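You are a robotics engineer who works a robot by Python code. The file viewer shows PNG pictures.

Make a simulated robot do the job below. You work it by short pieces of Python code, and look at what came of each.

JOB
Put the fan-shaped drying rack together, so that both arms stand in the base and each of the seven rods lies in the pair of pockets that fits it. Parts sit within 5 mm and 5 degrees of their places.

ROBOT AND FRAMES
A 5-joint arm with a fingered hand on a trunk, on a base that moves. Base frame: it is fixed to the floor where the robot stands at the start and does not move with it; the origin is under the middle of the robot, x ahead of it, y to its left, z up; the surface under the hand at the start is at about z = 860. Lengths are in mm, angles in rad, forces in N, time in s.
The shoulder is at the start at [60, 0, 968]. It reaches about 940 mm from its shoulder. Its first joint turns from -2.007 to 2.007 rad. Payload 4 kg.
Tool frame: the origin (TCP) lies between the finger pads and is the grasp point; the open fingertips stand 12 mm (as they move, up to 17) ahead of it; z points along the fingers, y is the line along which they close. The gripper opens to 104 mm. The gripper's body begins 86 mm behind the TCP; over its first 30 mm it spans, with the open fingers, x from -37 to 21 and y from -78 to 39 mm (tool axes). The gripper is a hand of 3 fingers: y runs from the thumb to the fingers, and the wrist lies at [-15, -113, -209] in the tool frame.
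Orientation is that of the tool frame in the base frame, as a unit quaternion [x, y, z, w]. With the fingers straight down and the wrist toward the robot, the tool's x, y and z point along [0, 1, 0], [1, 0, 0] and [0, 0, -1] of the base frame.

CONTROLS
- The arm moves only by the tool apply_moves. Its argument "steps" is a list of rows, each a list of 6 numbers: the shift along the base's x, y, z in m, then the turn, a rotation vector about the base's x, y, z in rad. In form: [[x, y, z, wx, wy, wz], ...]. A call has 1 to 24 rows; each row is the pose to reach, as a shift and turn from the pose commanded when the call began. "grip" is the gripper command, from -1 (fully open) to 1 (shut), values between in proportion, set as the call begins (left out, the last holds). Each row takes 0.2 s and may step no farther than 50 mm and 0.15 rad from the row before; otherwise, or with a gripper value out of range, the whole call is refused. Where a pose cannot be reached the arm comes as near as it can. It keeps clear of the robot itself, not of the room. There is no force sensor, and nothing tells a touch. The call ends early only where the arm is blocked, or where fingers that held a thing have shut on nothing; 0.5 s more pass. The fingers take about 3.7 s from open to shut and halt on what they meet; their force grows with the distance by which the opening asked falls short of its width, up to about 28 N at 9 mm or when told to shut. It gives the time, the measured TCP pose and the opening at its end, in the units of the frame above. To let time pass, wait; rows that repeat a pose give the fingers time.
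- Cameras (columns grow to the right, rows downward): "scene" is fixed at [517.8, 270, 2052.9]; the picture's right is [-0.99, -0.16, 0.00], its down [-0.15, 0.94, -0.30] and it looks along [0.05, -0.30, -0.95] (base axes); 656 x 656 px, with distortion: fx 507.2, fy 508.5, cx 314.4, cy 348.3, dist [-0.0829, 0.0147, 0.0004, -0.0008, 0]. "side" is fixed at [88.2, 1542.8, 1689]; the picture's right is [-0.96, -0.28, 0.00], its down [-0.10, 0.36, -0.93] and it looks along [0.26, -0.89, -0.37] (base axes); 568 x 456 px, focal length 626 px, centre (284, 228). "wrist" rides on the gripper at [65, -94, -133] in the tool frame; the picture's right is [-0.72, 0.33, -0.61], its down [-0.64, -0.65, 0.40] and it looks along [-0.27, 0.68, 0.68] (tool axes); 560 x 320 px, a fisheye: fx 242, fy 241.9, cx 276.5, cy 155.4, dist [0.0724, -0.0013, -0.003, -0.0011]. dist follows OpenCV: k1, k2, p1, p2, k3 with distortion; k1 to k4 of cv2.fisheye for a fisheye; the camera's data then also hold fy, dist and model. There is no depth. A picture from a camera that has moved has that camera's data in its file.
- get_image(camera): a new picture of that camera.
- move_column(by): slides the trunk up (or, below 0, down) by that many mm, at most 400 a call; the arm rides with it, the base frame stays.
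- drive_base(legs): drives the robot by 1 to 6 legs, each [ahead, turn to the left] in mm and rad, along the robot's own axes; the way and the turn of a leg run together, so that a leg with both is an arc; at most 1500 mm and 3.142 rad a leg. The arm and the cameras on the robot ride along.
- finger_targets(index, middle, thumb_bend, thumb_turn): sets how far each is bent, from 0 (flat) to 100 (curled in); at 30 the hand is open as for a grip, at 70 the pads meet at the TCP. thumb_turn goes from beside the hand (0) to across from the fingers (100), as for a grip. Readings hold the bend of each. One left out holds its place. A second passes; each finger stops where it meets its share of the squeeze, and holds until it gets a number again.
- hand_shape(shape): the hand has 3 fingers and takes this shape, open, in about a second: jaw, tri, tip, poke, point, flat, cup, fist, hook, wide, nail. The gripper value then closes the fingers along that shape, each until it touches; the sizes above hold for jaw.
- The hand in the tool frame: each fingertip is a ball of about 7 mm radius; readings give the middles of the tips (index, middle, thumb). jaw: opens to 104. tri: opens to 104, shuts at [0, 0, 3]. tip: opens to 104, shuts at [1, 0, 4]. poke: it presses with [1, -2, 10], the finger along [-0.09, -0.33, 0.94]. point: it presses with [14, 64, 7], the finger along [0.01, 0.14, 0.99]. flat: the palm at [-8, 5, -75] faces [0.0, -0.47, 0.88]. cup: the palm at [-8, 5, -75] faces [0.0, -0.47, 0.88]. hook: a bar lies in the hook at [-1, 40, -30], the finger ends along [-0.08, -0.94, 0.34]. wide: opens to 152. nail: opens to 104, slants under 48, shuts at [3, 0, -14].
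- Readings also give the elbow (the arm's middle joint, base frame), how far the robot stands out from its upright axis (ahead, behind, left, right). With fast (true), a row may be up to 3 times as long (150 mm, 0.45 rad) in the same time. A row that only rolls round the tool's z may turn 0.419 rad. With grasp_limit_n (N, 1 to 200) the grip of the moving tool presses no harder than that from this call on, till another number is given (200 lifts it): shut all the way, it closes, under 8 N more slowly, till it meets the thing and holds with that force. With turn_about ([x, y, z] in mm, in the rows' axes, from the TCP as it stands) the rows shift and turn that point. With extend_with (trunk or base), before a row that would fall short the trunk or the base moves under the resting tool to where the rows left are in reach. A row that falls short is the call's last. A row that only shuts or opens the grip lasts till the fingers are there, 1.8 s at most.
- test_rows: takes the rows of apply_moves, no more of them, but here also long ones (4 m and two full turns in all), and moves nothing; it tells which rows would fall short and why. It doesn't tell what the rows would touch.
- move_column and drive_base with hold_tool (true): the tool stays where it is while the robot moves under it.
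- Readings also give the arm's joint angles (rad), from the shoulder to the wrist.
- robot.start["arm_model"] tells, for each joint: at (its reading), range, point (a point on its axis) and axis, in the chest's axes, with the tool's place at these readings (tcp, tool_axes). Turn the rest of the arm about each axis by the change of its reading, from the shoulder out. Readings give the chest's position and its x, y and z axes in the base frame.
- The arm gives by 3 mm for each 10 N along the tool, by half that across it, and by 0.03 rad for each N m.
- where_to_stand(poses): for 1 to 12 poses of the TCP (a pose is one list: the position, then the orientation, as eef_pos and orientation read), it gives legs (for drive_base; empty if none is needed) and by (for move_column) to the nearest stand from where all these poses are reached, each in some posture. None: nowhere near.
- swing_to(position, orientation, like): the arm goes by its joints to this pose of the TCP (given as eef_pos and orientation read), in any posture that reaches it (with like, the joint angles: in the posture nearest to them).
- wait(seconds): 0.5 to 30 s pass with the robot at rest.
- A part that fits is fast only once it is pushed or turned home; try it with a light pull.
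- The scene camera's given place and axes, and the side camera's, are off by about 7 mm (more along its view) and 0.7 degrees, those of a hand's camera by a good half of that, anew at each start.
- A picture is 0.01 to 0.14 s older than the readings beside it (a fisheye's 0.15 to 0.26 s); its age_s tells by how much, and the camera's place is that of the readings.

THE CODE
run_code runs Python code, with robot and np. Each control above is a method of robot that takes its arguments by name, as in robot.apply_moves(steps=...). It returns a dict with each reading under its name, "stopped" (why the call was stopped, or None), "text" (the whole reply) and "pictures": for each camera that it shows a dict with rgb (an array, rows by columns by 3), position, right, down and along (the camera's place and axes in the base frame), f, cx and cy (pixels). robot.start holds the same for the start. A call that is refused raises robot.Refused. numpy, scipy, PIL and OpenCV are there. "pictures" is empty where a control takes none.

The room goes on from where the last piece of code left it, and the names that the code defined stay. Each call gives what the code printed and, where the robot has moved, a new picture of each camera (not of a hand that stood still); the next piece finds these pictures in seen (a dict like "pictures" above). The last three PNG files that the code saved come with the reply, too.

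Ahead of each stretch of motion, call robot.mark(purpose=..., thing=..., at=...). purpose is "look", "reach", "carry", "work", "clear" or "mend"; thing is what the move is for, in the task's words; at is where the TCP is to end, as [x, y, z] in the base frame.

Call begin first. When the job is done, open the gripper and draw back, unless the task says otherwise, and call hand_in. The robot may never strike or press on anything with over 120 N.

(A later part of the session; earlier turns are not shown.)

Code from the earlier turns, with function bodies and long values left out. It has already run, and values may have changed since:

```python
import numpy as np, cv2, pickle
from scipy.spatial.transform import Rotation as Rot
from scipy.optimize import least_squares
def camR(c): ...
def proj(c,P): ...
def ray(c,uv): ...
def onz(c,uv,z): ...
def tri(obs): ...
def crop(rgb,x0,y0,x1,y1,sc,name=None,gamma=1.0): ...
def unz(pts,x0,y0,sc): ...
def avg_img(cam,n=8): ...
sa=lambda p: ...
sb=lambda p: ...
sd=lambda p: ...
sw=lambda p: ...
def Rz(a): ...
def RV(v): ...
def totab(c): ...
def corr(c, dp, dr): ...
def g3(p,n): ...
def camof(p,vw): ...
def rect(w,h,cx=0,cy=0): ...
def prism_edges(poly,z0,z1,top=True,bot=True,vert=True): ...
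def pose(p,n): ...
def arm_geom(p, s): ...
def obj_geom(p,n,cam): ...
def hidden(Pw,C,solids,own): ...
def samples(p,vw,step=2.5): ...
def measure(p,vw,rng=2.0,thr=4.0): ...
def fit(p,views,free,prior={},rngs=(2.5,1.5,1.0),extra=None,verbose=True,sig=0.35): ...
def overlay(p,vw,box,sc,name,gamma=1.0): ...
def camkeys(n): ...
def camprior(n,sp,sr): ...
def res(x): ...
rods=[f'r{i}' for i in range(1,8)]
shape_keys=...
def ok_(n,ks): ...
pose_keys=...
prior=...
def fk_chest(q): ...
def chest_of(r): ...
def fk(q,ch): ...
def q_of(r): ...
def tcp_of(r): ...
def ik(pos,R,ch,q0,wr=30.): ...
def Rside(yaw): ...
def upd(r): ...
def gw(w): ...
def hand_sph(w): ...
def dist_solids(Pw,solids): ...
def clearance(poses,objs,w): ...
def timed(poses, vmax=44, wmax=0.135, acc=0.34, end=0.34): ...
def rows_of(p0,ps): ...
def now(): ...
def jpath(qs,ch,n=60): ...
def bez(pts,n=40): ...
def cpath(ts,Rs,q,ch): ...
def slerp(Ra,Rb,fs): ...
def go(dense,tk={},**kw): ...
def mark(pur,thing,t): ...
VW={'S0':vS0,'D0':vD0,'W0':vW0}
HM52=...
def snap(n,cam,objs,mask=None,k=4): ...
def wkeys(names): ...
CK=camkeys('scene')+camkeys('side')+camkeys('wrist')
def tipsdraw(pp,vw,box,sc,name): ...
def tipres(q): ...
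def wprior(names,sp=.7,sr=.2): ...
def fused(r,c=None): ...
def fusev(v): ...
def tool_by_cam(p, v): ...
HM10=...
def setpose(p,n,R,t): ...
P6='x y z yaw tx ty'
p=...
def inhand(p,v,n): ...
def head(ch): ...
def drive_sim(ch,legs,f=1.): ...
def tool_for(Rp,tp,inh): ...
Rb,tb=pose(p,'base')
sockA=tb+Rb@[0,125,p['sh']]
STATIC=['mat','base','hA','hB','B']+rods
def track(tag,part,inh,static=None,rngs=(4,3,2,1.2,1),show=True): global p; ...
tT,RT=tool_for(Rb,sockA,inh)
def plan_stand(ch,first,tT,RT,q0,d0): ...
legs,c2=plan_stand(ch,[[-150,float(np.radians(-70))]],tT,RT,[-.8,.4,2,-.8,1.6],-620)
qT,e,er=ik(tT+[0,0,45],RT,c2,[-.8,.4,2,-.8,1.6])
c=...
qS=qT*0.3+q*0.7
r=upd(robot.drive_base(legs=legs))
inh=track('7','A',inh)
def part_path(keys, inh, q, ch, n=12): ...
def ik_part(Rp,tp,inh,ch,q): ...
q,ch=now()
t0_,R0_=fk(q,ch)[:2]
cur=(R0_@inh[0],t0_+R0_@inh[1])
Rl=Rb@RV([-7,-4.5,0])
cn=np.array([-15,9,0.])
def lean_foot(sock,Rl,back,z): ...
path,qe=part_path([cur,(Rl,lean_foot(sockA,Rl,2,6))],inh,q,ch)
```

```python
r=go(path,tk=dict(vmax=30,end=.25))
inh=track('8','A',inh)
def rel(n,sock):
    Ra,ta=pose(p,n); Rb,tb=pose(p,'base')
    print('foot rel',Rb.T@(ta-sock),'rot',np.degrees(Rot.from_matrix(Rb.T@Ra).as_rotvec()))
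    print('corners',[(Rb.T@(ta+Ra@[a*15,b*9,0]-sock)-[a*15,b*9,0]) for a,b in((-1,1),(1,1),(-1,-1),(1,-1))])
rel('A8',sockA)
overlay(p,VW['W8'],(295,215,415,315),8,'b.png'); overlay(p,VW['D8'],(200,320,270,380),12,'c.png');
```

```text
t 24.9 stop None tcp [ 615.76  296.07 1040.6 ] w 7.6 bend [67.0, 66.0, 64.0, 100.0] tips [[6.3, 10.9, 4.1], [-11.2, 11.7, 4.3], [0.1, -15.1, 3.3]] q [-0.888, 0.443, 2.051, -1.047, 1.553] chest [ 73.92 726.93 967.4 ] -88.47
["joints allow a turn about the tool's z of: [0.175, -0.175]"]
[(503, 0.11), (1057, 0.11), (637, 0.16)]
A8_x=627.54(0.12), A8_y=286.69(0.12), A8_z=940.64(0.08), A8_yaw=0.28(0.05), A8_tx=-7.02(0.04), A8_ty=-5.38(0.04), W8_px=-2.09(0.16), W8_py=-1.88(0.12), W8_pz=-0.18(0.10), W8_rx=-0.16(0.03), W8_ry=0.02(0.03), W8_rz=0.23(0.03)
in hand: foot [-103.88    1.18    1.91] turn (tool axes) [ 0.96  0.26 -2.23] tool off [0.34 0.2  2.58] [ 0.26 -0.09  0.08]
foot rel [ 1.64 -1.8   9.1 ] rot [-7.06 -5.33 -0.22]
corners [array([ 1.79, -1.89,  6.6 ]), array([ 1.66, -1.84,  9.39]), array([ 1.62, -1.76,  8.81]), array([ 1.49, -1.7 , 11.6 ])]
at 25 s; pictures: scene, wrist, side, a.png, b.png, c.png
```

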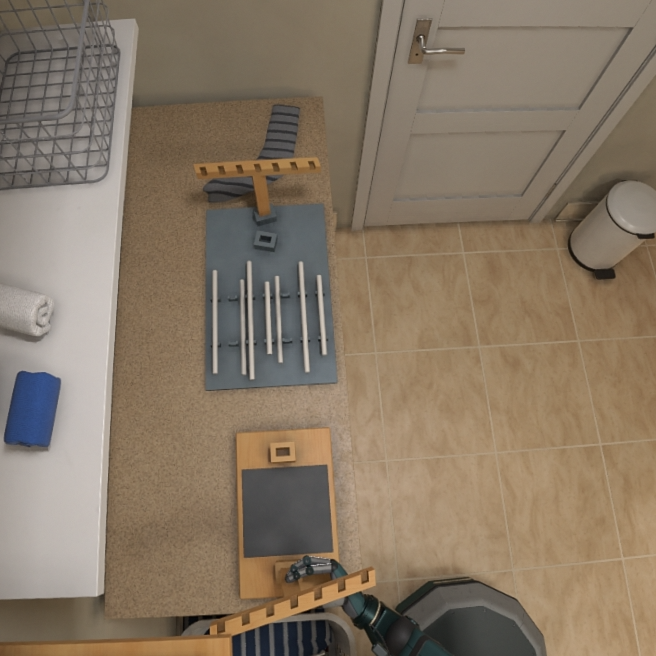

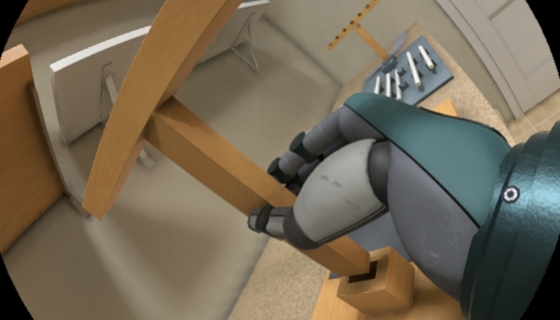

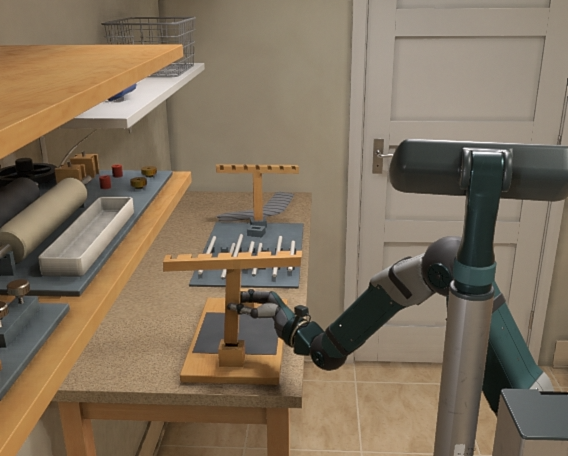

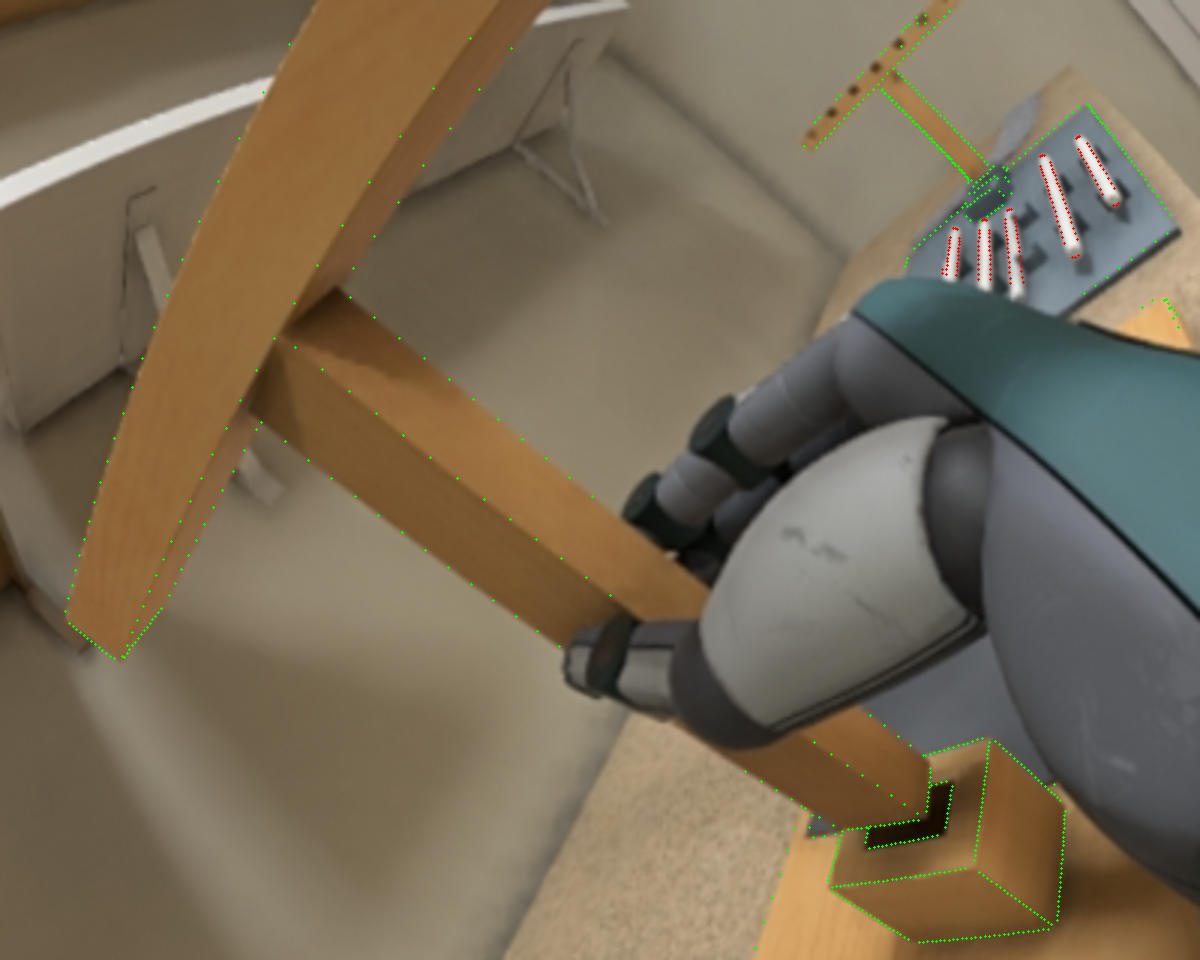

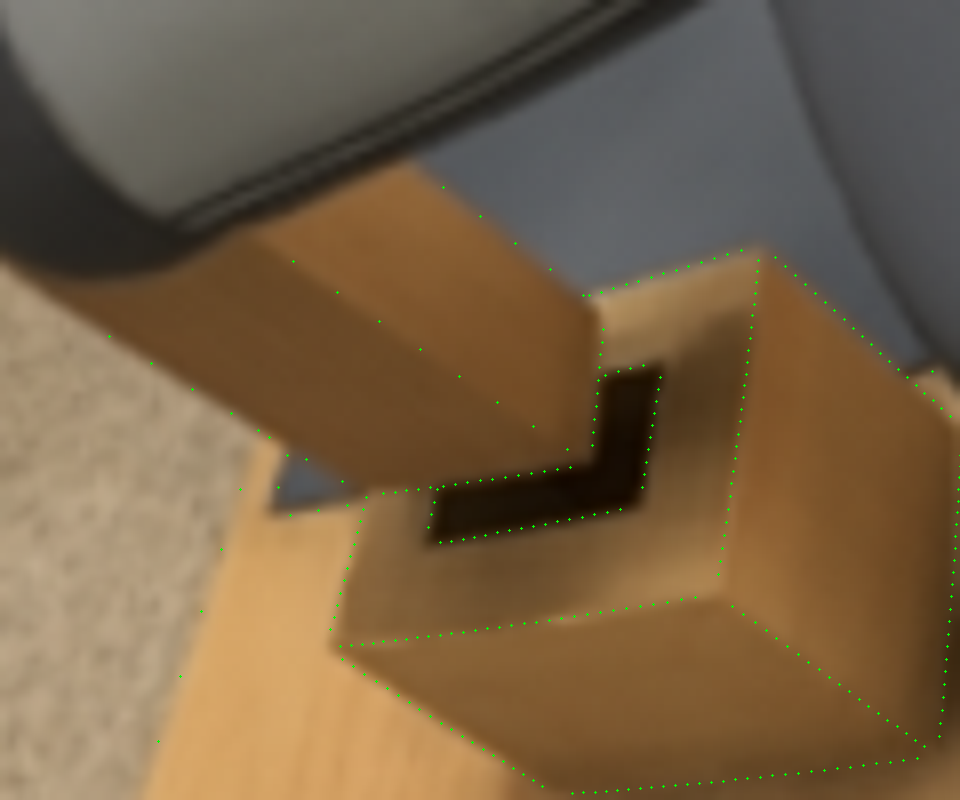

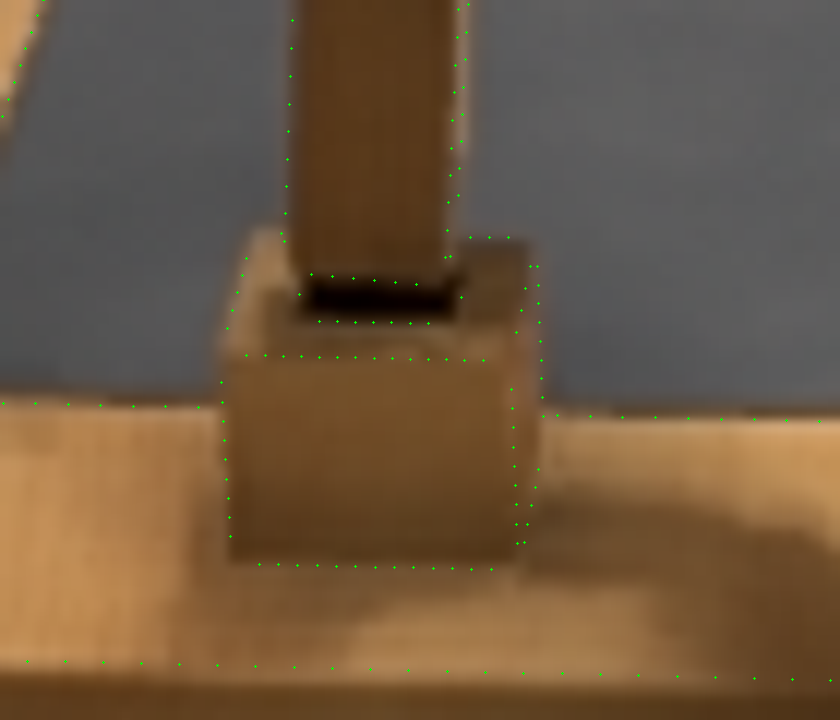

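```python
for v in VW.values(): v['skip']=['mat']
WN=['W0','W1','W2','W3','W5','W7','W8']
sk=[k for k in shape_keys if k not in('mw','ml')]; pk=[k for k in pose_keys if k not in('mat_x','mat_y','mat_yaw')]
p=fit(p,[VW[n] for n in['S1','D1','S5','D5','S7','D7','S8','D8']+WN],CK+wkeys(WN)+sk+pk+ok_('A5',P6)+ok_('A7',P6)+ok_('A8',P6)+['A_z','B_z'],{**prior,**wprior(WN,1.2,.2)},rngs=(1,1),extra=tipres)
Rb,tb=pose(p,'base'); sockA=tb+Rb@[0,p['sd'],p['sh']]; sockB=tb+Rb@[0,-p['sd'],p['sh']]
rel('A8',sockA); inh=inhand(p,VW['W8'],'A8')
for n in WN:
    t,R=tool_by_cam(p,VW[n]); print(n,t-VW[n]['tcp'][0],np.degrees(Rot.from_matrix(R@VW[n]['tcp'][1].T).as_rotvec()))
```

```text
[(1131, 0.1), (724, 0.14), (1030, 0.1), (749, 0.16), (1127, 0.1), (709, 0.16), (1061, 0.1), (639, 0.16), (849, 0.1), (400, 0.07), (350, 0.08), (295, 0.07), (304, 0.11), (503, 0.09), (506, 0.1)]
scene_px=-2.84(1.03), scene_py=-1.93(0.94), scene_pz=-11.46(0.99), scene_rx=-0.63(0.03), scene_ry=0.02(0.04), scene_rz=-0.50(0.06), side_px=0.32(2.02), side_py=-2.91(0.95), side_pz=3.89(1.55), side_rx=0.02(0.03), side_ry=-0.19(0.06), side_rz=0.61(0.05), wrist_px=1.29(0.59), wrist_py=2.82(0.52), wrist_pz=4.36(0.99), wrist_rx=0.12(0.08), wrist_ry=-0.39(0.08), wrist_rz=0.34(0.08), W0_px=1.25(0.70), W0_py=0.88(0.70), W0_pz=0.23(0.57), W0_rx=0.01(0.11), W0_ry=-0.21(0.09), W0_rz=0.13(0.08), W1_px=-0.42(0.58), W1_py=-0.33(0.61), W1_pz=0.17(0.60), W1_rx=-0.09(0.10), W1_ry=0.31(0.09), W1_rz=-0.41(0.09), W2_px=-0.42(0.51), W2_py=2.63(0.51), W2_pz=2.36(0.51), W2_rx=0.04(0.09), W2_ry=-0.01(0.09), W2_rz=0.08(0.08), W3_px=1.49(0.52), W3_py=-0.63(0.52), W3_pz=-1.34(0.51), W3_rx=0.05(0.10), W3_ry=-0.10(0.09), W3_rz=0.17(0.08), W5_px=1.29(0.55), W5_py=0.60(0.53), W5_pz=0.02(0.52), W5_rx=0.16(0.10), W5_ry=-0.18(0.10), W5_rz=-0.16(0.08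), W7_px=-1.08(0.62), W7_py=-1.01(0.59), W7_pz=-1.07(0.63), W7_rx=0.00(0.08), W7_ry=-0.08(0.08), W7_rz=0.24(0.08), W8_px=-2.55(0.61), W8_py=-1.54(0.58), W8_pz=-0.13(0.66), W8_rx=-0.12(0.08), W8_ry=0.03(0.08), W8_rz=0.11(0.08), bw=215.96(0.18), bl=356.14(0.26), dw=196.03(0.16), dl=190.21(0.16), su=53.66(0.11), sv=41.97(0.09), sd=124.96(0.08), sh=45.20(0.11), hu=30.33(0.20), hv=18.33(0.15), H=222.06(0.29), hb=23.67(0.04), slope=0.25(0.00), Lb=137.94(0.12), vo=12.89(0.10), vi=-13.33(0.11), pw=12.90(0.09), pb=2.59(0.13), bs=0.25(0.02), pd=12.64(0.08), pitch=40.01(0.03), pu=29.85(0.07), pv=18.05(0.07), ou=53.75(0.17), ov=41.84(0.20), oh=24.29(0.13), rr=5.30(0.02), L1=267.03(0.38), L2=246.08(0.39), L3=307.68(0.41), L4=186.68(0.37), L5=227.08(0.39), L6=287.40(0.35), L7=207.12(0.40), mat_z=869.25(0.73), base_x=627.92(0.77), base_y=163.30(0.87), base_z=886.22(0.72), base_yaw=0.44(0.06), A_x=656.89(0.49), A_y=-510.14(0.89), A_yaw=-13.60(0.11), A_tx=-0.01(0.07), A_ty=-0.19(0.06), B_x=657.44(0.50), B_y=-589.90(0.91), B_yaw=14.51(0.11), B_tx=0.11(0.08), B_ty=-0.16(0.05), hA_x=656.45(0.49), hA_y=-509.73(0.87), hA_yaw=-13.92(0.18), hB_x=656.92(0.52), hB_y=-589.75(0.91), hB_yaw=13.51(0.67), r1_x=786.77(0.51), r1_y=-294.30(0.93), r1_z=890.24(0.74), r1_yaw=0.43(0.07), r2_x=719.24(0.50), r2_y=-280.68(0.89), r2_z=876.57(0.75), r2_yaw=0.42(0.08), r3_x=699.04(0.49), r3_y=-294.93(0.88), r3_z=889.44(0.73), r3_yaw=0.44(0.07), r4_x=654.77(0.48), r4_y=-295.15(0.86), r4_z=889.74(0.73), r4_yaw=0.36(0.08), r5_x=630.12(0.48), r5_y=-295.71(0.85), r5_z=876.39(0.75), r5_yaw=0.39(0.08), r6_x=566.81(0.47), r6_y=-296.00(0.82), r6_z=889.31(0.72), r6_yaw=0.45(0.07), r7_x=522.70(0.47), r7_y=-296.67(0.82), r7_z=888.95(0.75), r7_yaw=0.43(0.08), A5_x=701.06(0.48), A5_y=-393.50(0.91), A5_z=971.40(0.73), A5_yaw=-1.27(0.12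), A5_tx=-5.55(0.06), A5_ty=-0.14(0.06), A7_x=560.99(0.89), A7_y=316.27(0.89), A7_z=970.47(0.74), A7_yaw=-1.83(0.11), A7_tx=1.69(0.06), A7_ty=0.08(0.06), A8_x=628.23(0.88), A8_y=286.75(0.90), A8_z=941.03(0.74), A8_yaw=0.18(0.11), A8_tx=-7.03(0.05), A8_ty=-5.40(0.06), A_z=870.59(0.76), B_z=870.55(0.76)
foot rel [ 1.26 -1.52  9.61] rot [-7.06 -5.36 -0.26]
corners [array([ 1.42, -1.61,  7.1 ]), array([ 1.29, -1.57,  9.91]), array([ 1.23, -1.47,  9.31]), array([ 1.1 , -1.44, 12.11])]
in hand: foot [-103.64    1.16    2.43] turn (tool axes) [ 0.86  0.36 -2.13] tool off [0.67 0.4  2.68] [ 0.15 -0.01  0.06]
W0 [-0.89 -0.52 -0.16] [ 0.23 -0.1   0.  ]
W1 [-0.44 -0.23 -0.54] [ 0.07  0.52 -0.02]
W2 [ 2.85 -0.72 -1.88] [ 0.01 -0.08 -0.05]
W3 [-1.82  0.48  0.05] [-0.   -0.2  -0.01]
W5 [-0.41 -0.24 -0.72] [-0.28 -0.05  0.04]
W7 [-0.26  0.42  2.01] [ 0.12 -0.22 -0.03]
W8 [0.67 0.4  2.68] [ 0.15 -0.01  0.06]
at 25 s; pictures: none, as the robot has not moved
```

```python
def part_rows(n,keys):
    q,ch=now(); t0_,R0_=fk(q,ch)[:2]; Ra,ta=pose(p,n); ih=(R0_.T@Ra,R0_.T@(ta-t0_)); ps=[]
    for Rp,tp in keys:
        q,ye=ik_part(Rp,tp,ih,ch,q); ps.append(fk(q,ch)[:2])
    print('yaw err',ye,'end',ps[-1][0]); return rows_of((t0_,R0_),ps),ps[-1][0]
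def dip_keys(n,sock):
    w=np.degrees(Rot.from_matrix(Rb.T@pose(p,n)[0]).as_rotvec()); keys=[]
    for f,b,z in [(1,1.4,4),(1,1.3,1),(1,1.2,-1.2),(1,0.1,-1.6),(.95,-.8,-2),(.72,-.9,-2.6),(.45,-.8,-3.4),(.2,-.6,-4.6),(0,-.2,-7)]:
        Rk=Rb@RV(w*f); keys.append((Rk,lean_foot(sock,Rk,b,z)))
    return keys
rows,te=part_rows('A8',dip_keys('A8',sockA))
r=upd(robot.apply_moves(steps=rows))
inh=track('9','A',inh,show=False); rel('A9',sockA)
overlay(p,VW['W9'],(295,215,415,315),8,'b.png'); overlay(p,VW['D9'],(200,320,270,380),12,'c.png');
```

```text
yaw err -0.4060737551881773 end [ 623.73  285.49 1025.11]
t 27.0 stop None tcp [ 624.25  285.55 1026.4 ] w 7.6 bend [67.0, 66.0, 64.0, 100.0] tips [[6.3, 10.9, 4.1], [-11.2, 11.7, 4.3], [0.1, -15.1, 3.3]] q [-0.883, 0.421, 2.012, -0.836, 1.59] chest [ 74.   726.81 967.4 ] -88.47
["joints allow a turn about the tool's z of: [0.175, -0.175]"]
[(550, 0.12), (1033, 0.1), (622, 0.14)]
A9_x=626.82(0.15), A9_y=288.12(0.20), A9_z=925.10(0.09), A9_yaw=0.09(0.05), A9_tx=-0.04(0.06), A9_ty=-0.23(0.04), W9_px=-1.52(0.16), W9_py=-0.83(0.11), W9_pz=-0.39(0.11), W9_rx=0.09(0.02), W9_ry=-0.20(0.03), W9_rz=0.29(0.03)
in hand: foot [-103.65    0.68    2.34] turn (tool axes) [ 1.    0.37 -1.93] tool off [0.72 0.18 2.44] [ 0.06 -0.36 -0.02]
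foot rel [-0.14 -0.14 -6.32] rot [-0.04 -0.23 -0.35]
corners [array([-0.08, -0.05, -6.39]), array([-0.08, -0.23, -6.27]), array([-0.19, -0.05, -6.37]), array([-0.19, -0.23, -6.25])]
at 27 s; pictures: scene, wrist, side, b.png, c.png
```

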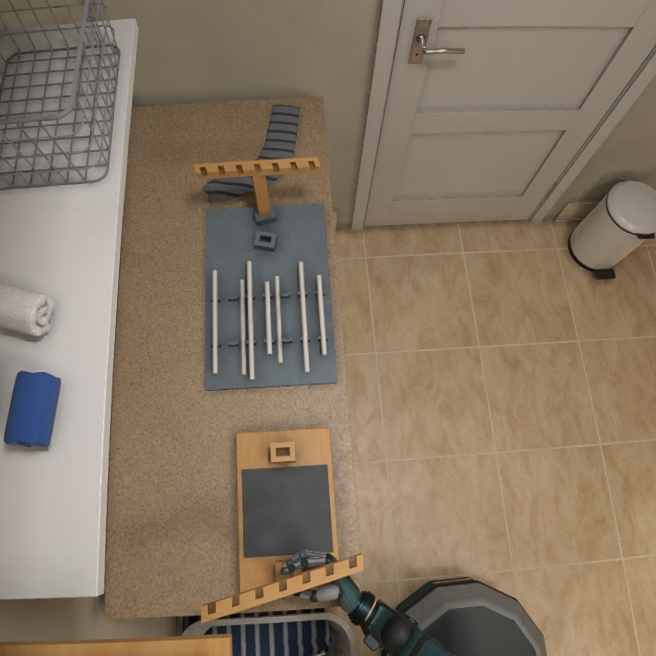

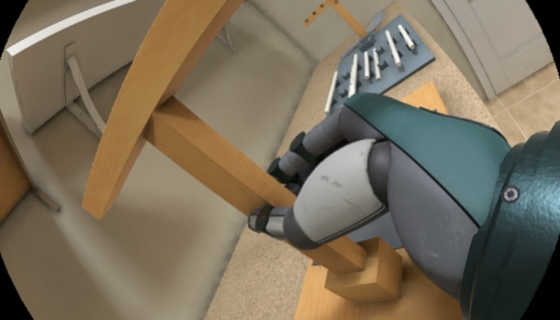

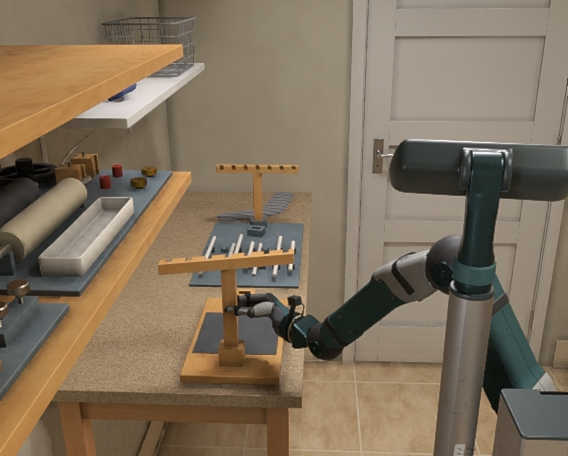

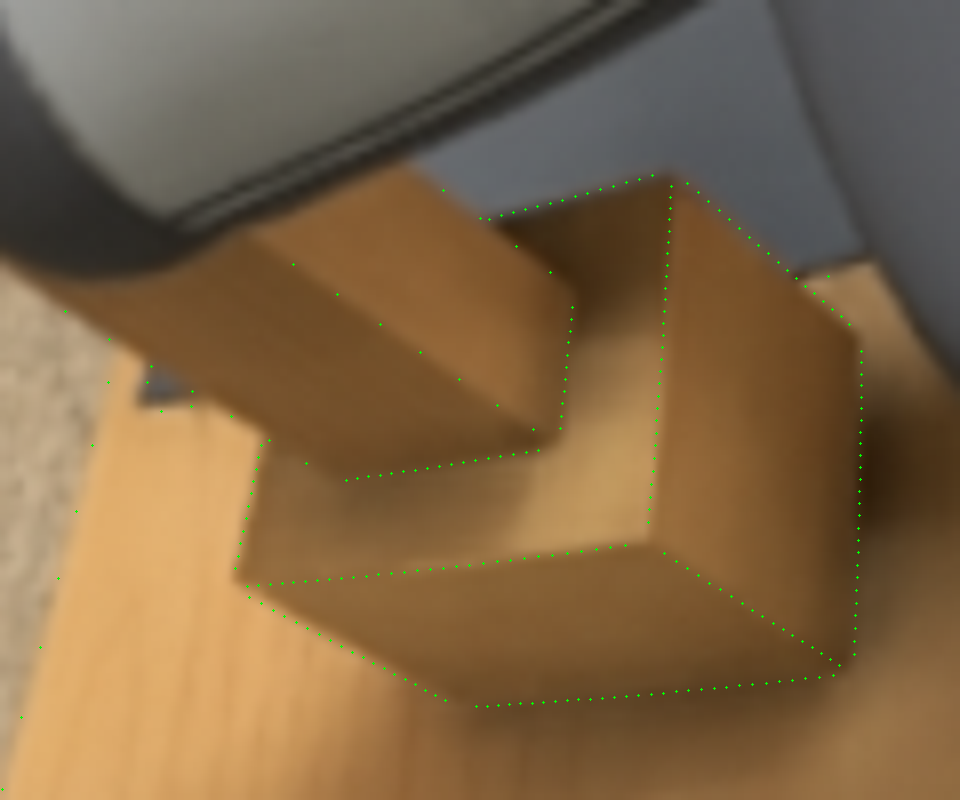

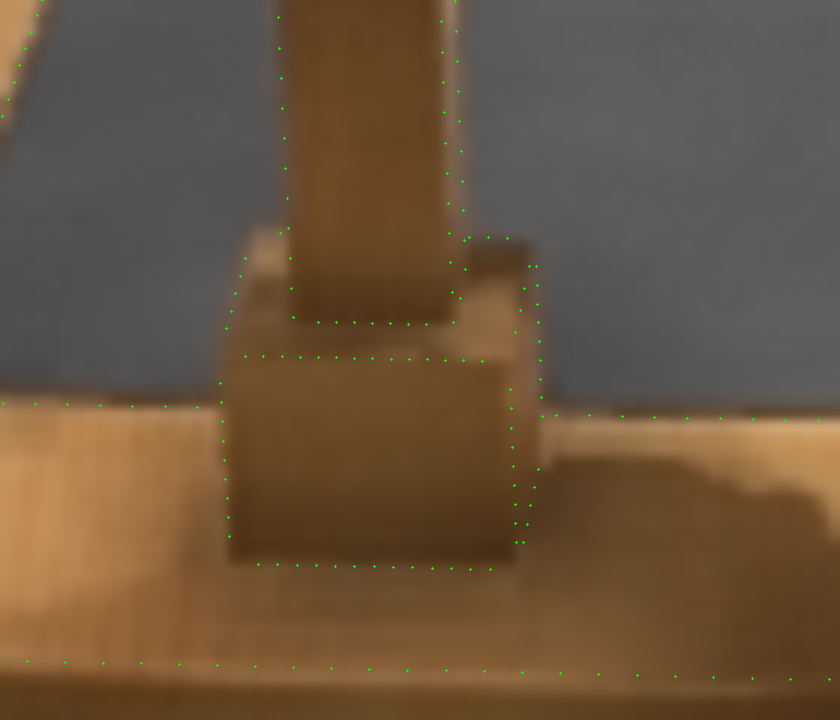

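```python
rows,te=part_rows('A9',[(Rb,sockA+[0,0,z]) for z in(-11,-18,-26,-34,-40,-44,-47.5)])
mark('work','first arm of the rack',te)
r=upd(robot.apply_moves(steps=rows))
inh=track('10','A',inh,show=True); rel('A10',sockA)
```

```text
yaw err -0.31487624999613534 end [624.79 285.62 985.23]
t 28.7 stop None tcp [624.24 285.04 989.5 ] w 7.6 bend [67.0, 66.0, 65.0, 100.0] tips [[6.3, 10.9, 4.1], [-11.2, 11.7, 4.3], [1.0, -15.8, 3.0]] q [-0.883, 0.51, 2.018, -0.935, 1.59] chest [ 73.46 727.14 967.6 ] -88.47
["joints allow a turn about the tool's z of: [0.175, -0.175]"]
[(532, 0.14), (1033, 0.11), (692, 0.14)]
A10_x=626.60(0.19), A10_y=288.46(0.33), A10_z=888.39(0.09), A10_yaw=-0.11(0.05), A10_tx=0.18(0.09), A10_ty=0.02(0.05), W10_px=-3.02(0.15), W10_py=-1.88(0.12), W10_pz=-0.79(0.11), W10_rx=-0.21(0.02), W10_ry=0.14(0.03), W10_rz=0.20(0.03)
in hand: foot [-103.29    0.33    2.04] turn (tool axes) [ 0.77  0.23 -1.75] tool off [0.53 0.56 3.03] [0.32 0.02 0.  ]
foot rel [ -0.36   0.2  -43.03] rot [ 0.18  0.02 -0.55]
corners [array([ -0.27,   0.34, -43.  ]), array([ -0.27,   0.05, -43.01]), array([ -0.44,   0.34, -43.05]), array([ -0.44,   0.05, -43.06])]
at 29 s; pictures: scene, wrist, side, a.png
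```

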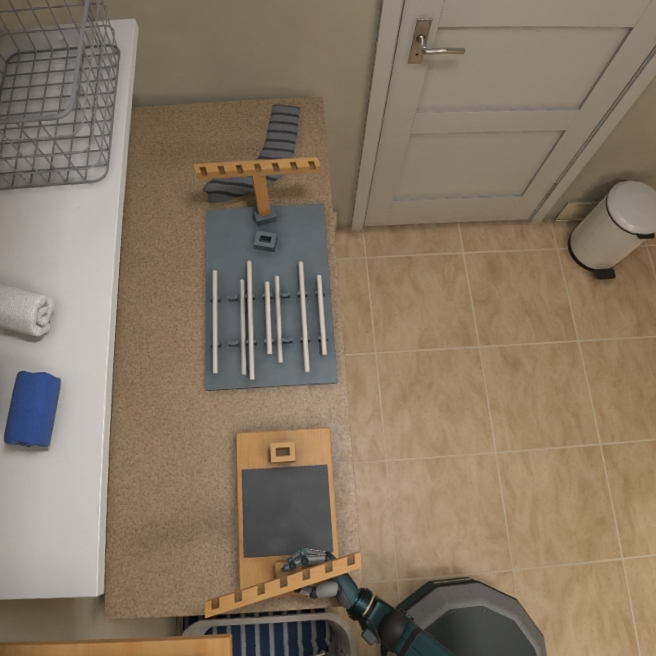

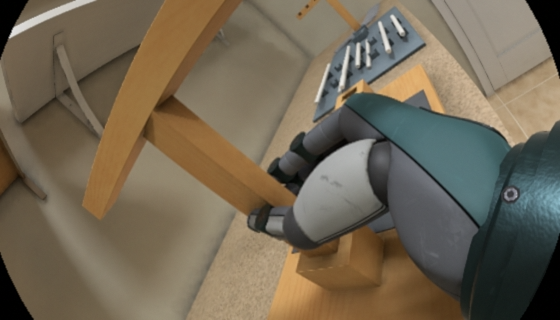

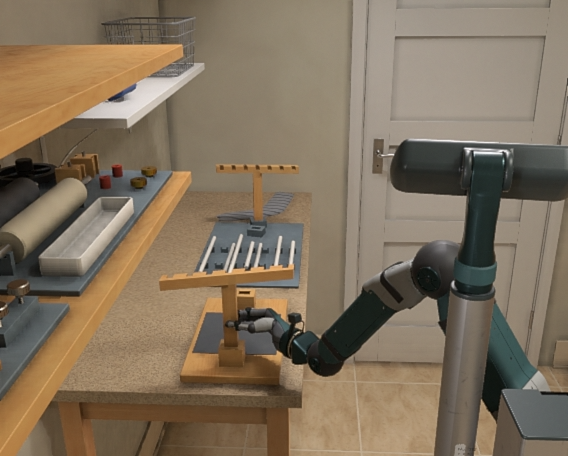

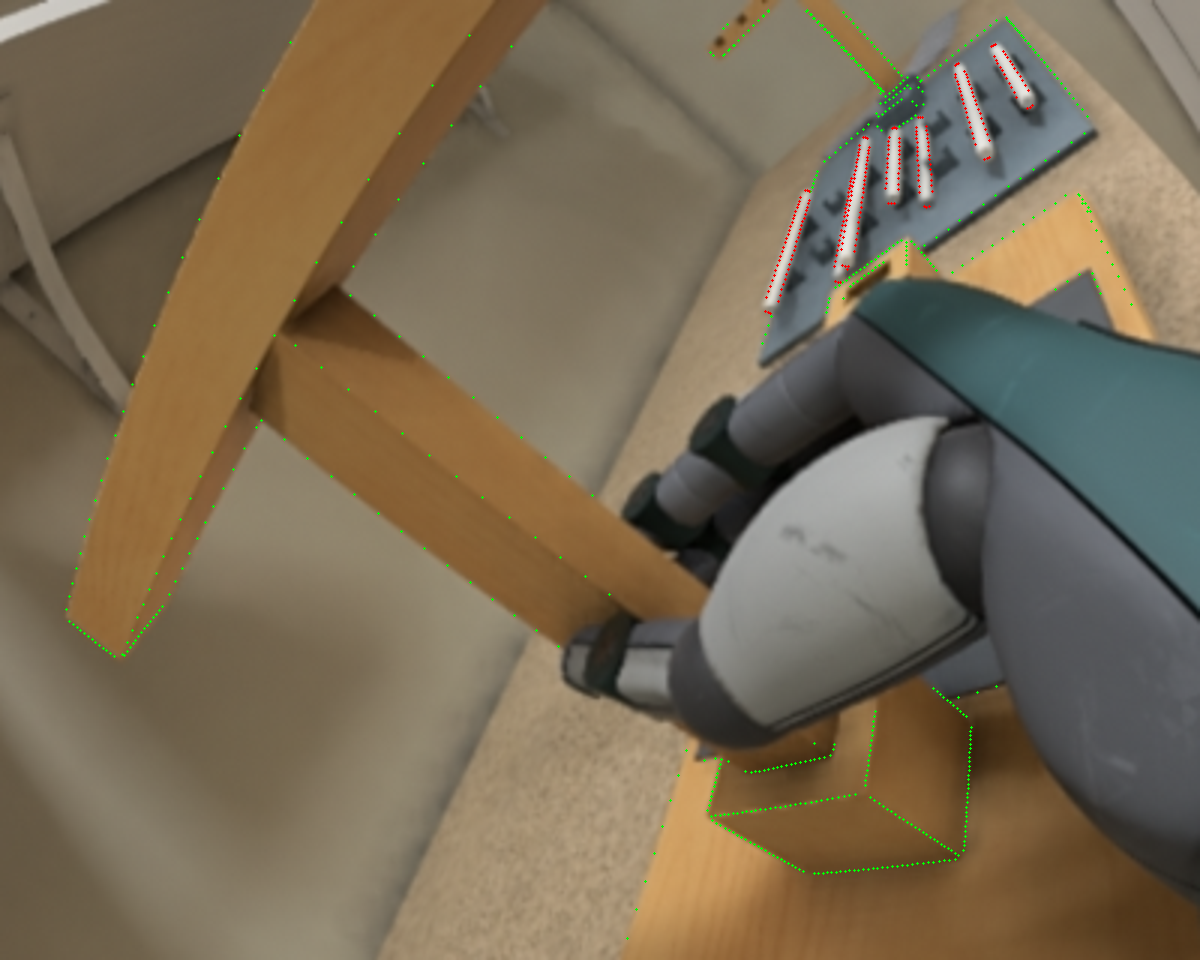

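```python
mark('work','first arm of the rack',te-[0,0,5])
r=upd(robot.apply_moves(steps=[[0,0,-.0025,0,0,0],[0,0,-.005,0,0,0]]))
inh=track('11','A',inh,show=False); rel('A11',sockA)
```

```text
t 29.3 stop None tcp [624.89 284.28 986.8 ] w 7.6 bend [67.0, 66.0, 65.0, 100.0] tips [[6.3, 10.9, 4.1], [-11.2, 11.7, 4.3], [2.2, -15.0, 2.6]] q [-0.883, 0.515, 2.016, -0.942, 1.592] chest [ 73.63 727.92 967.8 ] -88.47
["joints allow a turn about the tool's z of: [0.175, -0.175]"]
[(549, 0.13), (1037, 0.11), (696, 0.14)]
A11_x=626.76(0.18), A11_y=288.17(0.33), A11_z=888.35(0.09), A11_yaw=-0.10(0.05), A11_tx=0.13(0.09), A11_ty=-0.07(0.05), W11_px=-1.99(0.14), W11_py=-1.73(0.12), W11_pz=-1.39(0.11), W11_rx=-0.07(0.02), W11_ry=0.11(0.03), W11_rz=0.15(0.03)
in hand: foot [-102.07    0.24    2.13] turn (tool axes) [ 0.83  0.08 -1.61] tool off [-0.52  0.47  2.64] [ 0.19 -0.01 -0.06]
foot rel [ -0.2   -0.09 -43.07] rot [ 0.13 -0.07 -0.54]
corners [array([ -0.12,   0.05, -43.07]), array([ -0.12,  -0.23, -43.03]), array([ -0.29,   0.05, -43.11]), array([ -0.29,  -0.23, -43.07])]
at 29 s; pictures: scene, wrist, side
```

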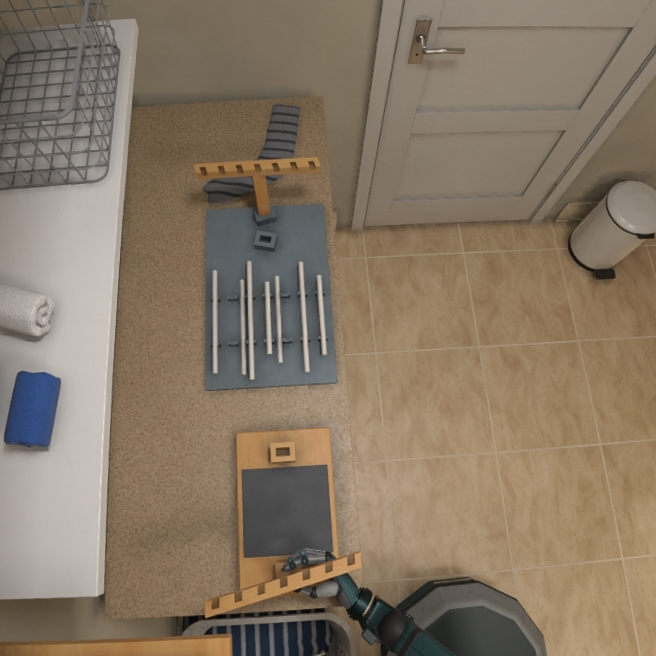

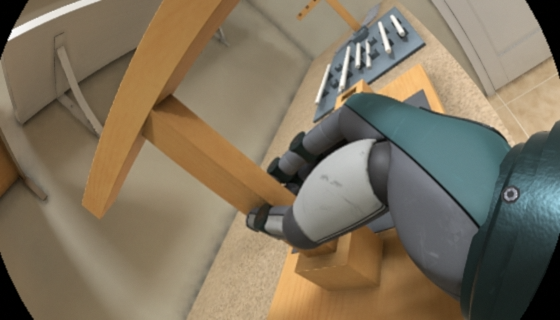

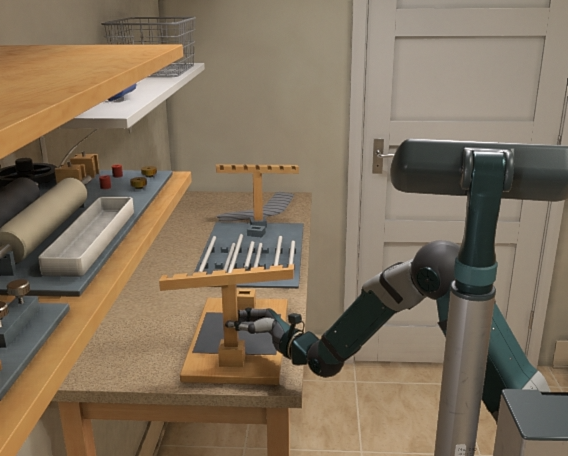

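```python
RB=Rside(p['B_yaw']-0.5); gB=np.array([p['B_x'],p['B_y'],975.])-RB@np.array([0,-2.3,2.5])
q,ch=now()
legsB,cB=plan_stand(ch,[],gB,RB,[-1.1,.4,2.2,-1.1,1.57],1060)
qP,e,er=ik(gB-75*RB[:,2]+[0,0,5],RB,cB,[-1.1,.4,2.2,-1.1,1.57]); print(legsB,cB[0],qP,er,fk(qP,ch)[0])
tP,RP=fk(qP,ch)[:2]
mark('clear','first arm of the rack',tP)
r=upd(robot.apply_moves(steps=[[0,0,z/1000,0,0,0] for z in (4,6.5,7.5,8,8.3)],grip=gw(52)))
q,ch=now(); t0_,R0_=fk(q,ch)[:2]
ts=bez([t0_,t0_-45*R0_[:,2],tP],25)
path,qe=cpath(ts,slerp(R0_,RP,np.linspace(0,1,25)),q,ch)
ST2=['mat','base','hA','hB','A11']+rods
print(clearance(path,ST2,50)); print(clearance([fk(qP,drive_sim(ch,legsB,f))[:2] for f in np.linspace(0,1,80)],ST2+['B'],52))
```

```text
[[1065.255395356628, 0]] [ 102.06 -336.95  967.8 ] [-1.06  0.28  2.51 -1.21  1.57] [ 0.13 -0.07 -4.91] [554.43 454.12 980.52]
t 30.7 stop None tcp [624.09 286.2  989.4 ] w 52.0 bend [50.0, 50.0, 50.0, 100.0] tips [[4.9, 33.7, 4.1], [-11.2, 32.3, 3.9], [0.1, -35.2, 3.4]] q [-0.883, 0.503, 2.018, -0.92, 1.592] chest [ 73.89 727.25 967.9 ] -88.47
["joints allow a turn about the tool's z of: [0.175, -0.175]"]
{'base': (37.3, 9, 9), 'A11': (5.2, 8, 9)}
{'base': (38.6, 30, 9), 'A11': (36.2, 10, 9), 'r7': (53.2, 63, 4), 'B': (41.6, 75, 8)}
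at 31 s; pictures: scene, wrist, side
```

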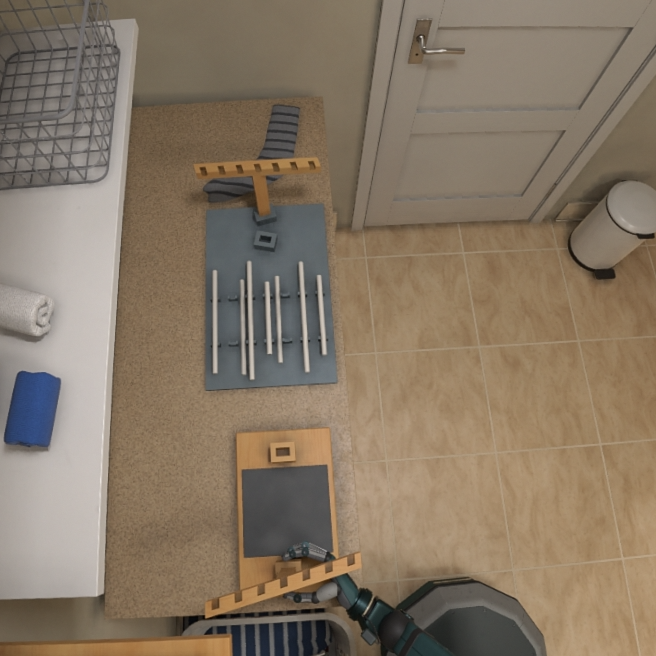

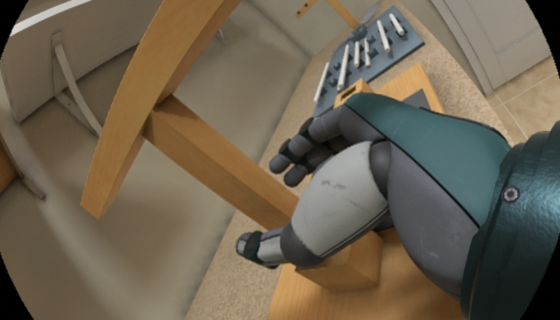

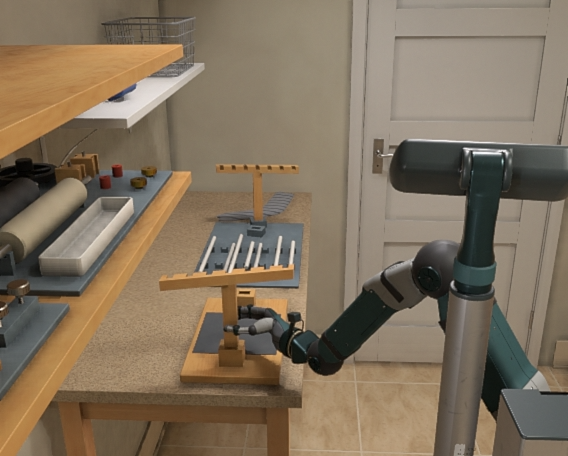

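```python
ts=bez([t0_,t0_-50*R0_[:,2],t0_-72*R0_[:,2],tP],30)
path,qe=cpath(ts,slerp(R0_,RP,np.linspace(0,1,30)),q,ch); print(clearance(path,ST2,50))
r=go(path)
assert not r['stopped'] and np.linalg.norm(tcp_of(r)[0]-tP)<6
mark('reach','second arm of the rack',gB)
r=upd(robot.drive_base(legs=legsB))
setpose(p,'Af',*pose(p,'A11')); ST2=['mat','base','hA','hB','Af']+rods
def look(tag,objs,mask):
    vs=[]
    for a,c in(('W','wrist'),('S','scene'),('D','side')):
        v=snap(a+tag,c,objs,mask if c=='wrist' else None); v['skip']=['mat']; vs.append(v)
    fusev(vs[0]); return vs
vs=look('12',ST2+['B'],HM52)
p=fit(p,vs,ok_('Af',P6)+wkeys(['W12']),wprior(['W12'],1.5,.25),rngs=(4,3,2,1))
rel('Af',sockA)
t,R=tool_by_cam(p,vs[0]); print('tool off',t-vs[0]['tcp'][0])
q,ch=now(); print(ik(gB,RB,ch,q))
overlay(p,vs[0],(60,0,460,320),3,'a.png');
```

```text
{'base': (39.5, 6, 9), 'A11': (13.2, 0, 13)}
t 32.7 stop None tcp [554.93 453.29 980.3 ] w 51.4 bend [50.0, 50.0, 50.0, 100.0] tips [[4.9, 33.7, 4.1], [-11.2, 32.3, 3.9], [0.4, -33.7, 3.0]] q [-1.056, 0.278, 2.505, -1.208, 1.574] chest [ 73.99 727.23 967.9 ] -88.47
["joints allow a turn about the tool's z of: [0.175, 0.0]"]
t 38.0 stop None tcp [ 579.08 -609.01  978.7 ] w 51.4 bend [50.0, 50.0, 50.0, 100.0] tips [[4.9, 33.7, 4.1], [-11.2, 32.3, 3.9], [0.4, -33.7, 3.0]] q [-1.056, 0.278, 2.505, -1.208, 1.573] chest [ 100.03 -330.78  968.8 ] -88.79
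[(254, 0.16), (1105, 0.1), (776, 0.15)]
Af_x=627.55(0.28), Af_y=286.11(1.12), Af_z=888.44(0.10), Af_yaw=0.06(0.04), Af_tx=-0.54(0.29), Af_ty=-0.29(0.08), W12_px=-0.82(0.16), W12_py=2.09(0.24), W12_pz=-2.36(0.16), W12_rx=-0.04(0.06), W12_ry=-0.35(0.04), W12_rz=-0.03(0.04)
foot rel [  0.58  -2.16 -42.98] rot [-0.54 -0.29 -0.38]
corners [array([  0.64,  -2.06, -43.14]), array([  0.64,  -2.25, -42.99]), array([  0.52,  -2.06, -42.97]), array([  0.52,  -2.25, -42.82])]
tool off [-0.2   3.7   0.55]
(array([-1.14,  0.41,  2.29, -1.13,  1.57]), array([0.  , 0.01, 0.  ]), array([ 0.01, -0.  , -0.46]))
at 38 s; pictures: scene, wrist, side, a.png
```

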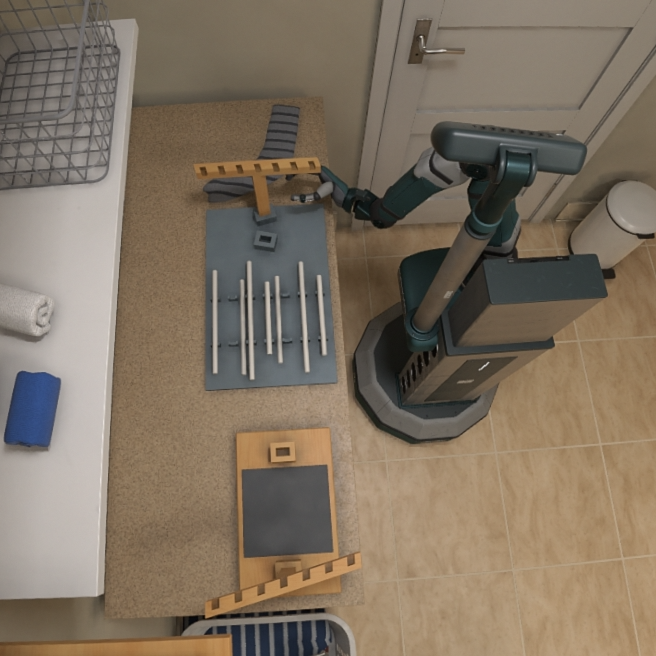

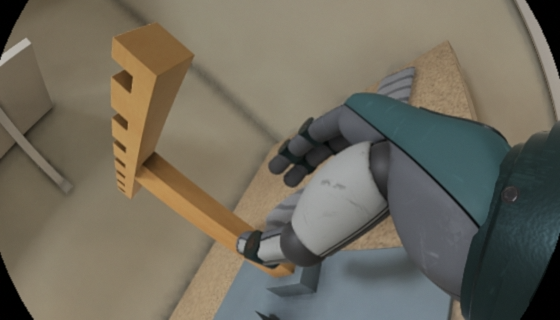

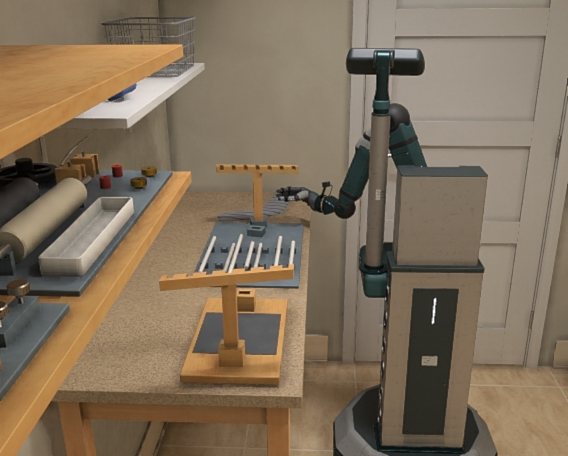

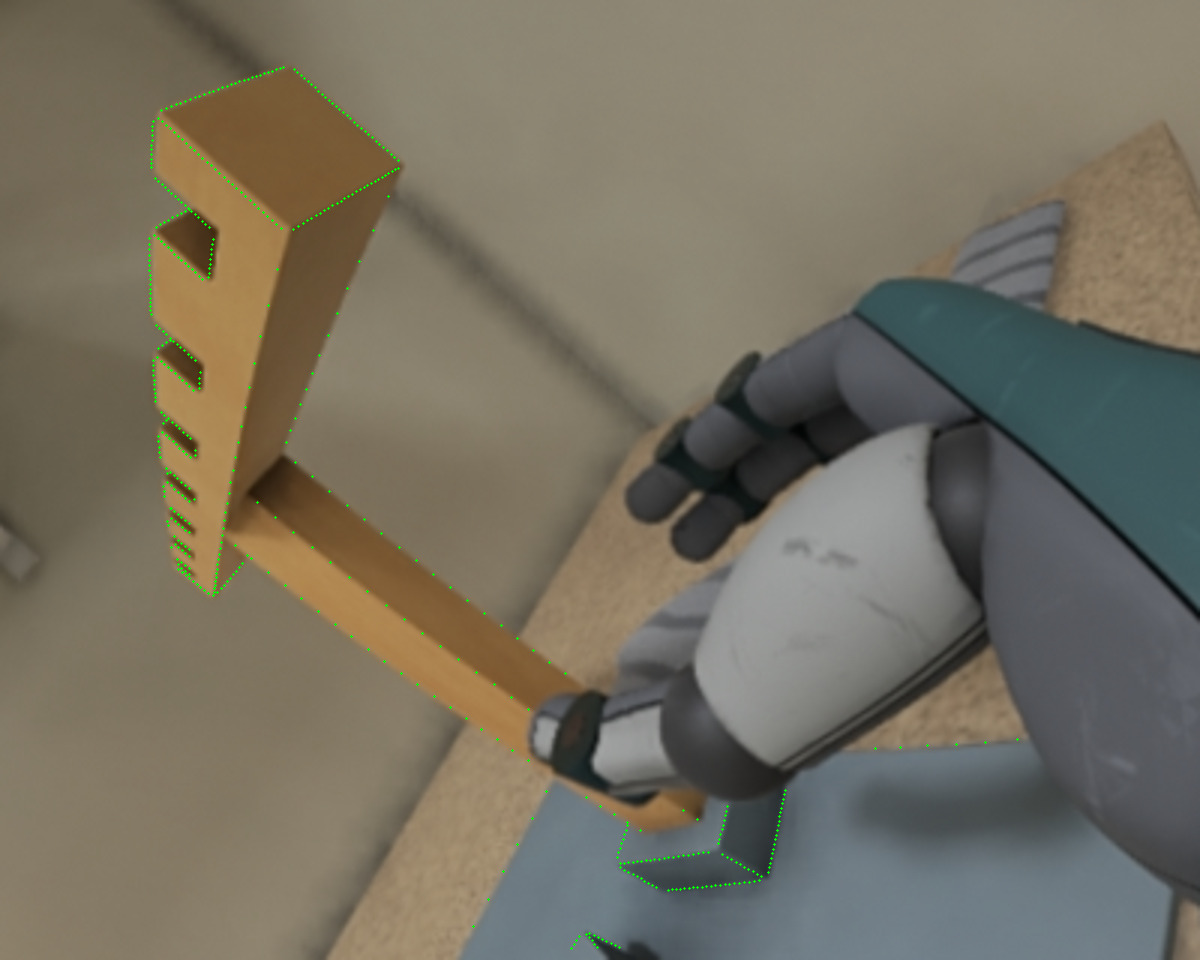

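```python
t0_,R0_=fk(q,ch)[:2]
path,qe=cpath(bez([t0_,gB+[0.5,-.7,0]],15),slerp(R0_,RB,np.linspace(0,1,15)),q,ch)
print(clearance(path,['B'],52))
r=go(path,tk=dict(vmax=30))
vs=look('13',ST2+['B'],HM52)
p=fit(p,vs[:1],wkeys(['W13']),wprior(['W13'],1.5,.25),rngs=(4,3,2,1))
t,R=tool_by_cam(p,vs[0]); Ra,ta=pose(p,'B')
print('tool off',t-vs[0]['tcp'][0],'post axis in tool',R.T@(ta+Ra@[0,0,t[2]-ta[2]]-t),np.degrees(Rot.from_matrix(Ra@Rside(0)@R.T).as_rotvec()))
```

```text
{'B': (13.0, 14, 13), 'table': (57.0, 14, 2)}
t 40.2 stop None tcp [ 655.98 -592.1   978.2 ] w 51.4 bend [50.0, 50.0, 50.0, 100.0] tips [[4.9, 33.7, 4.1], [-11.2, 32.3, 3.9], [0.4, -33.7, 3.0]] q [-1.14, 0.405, 2.293, -1.129, 1.566] chest [ 100.42 -329.95  968.9 ] -88.77
["joints allow a turn about the tool's z of: [0.175, 0.0]"]
[(307, 0.13)]
W13_px=1.39(0.11), W13_py=1.27(0.17), W13_pz=0.11(0.09), W13_rx=0.04(0.05), W13_ry=-0.23(0.02), W13_rz=0.07(0.03)
tool off [ 0.02  0.46 -1.26] post axis in tool [ 0.   -0.96  1.38] [0.49 0.05 0.84]
at 40 s; pictures: scene, wrist, side
```

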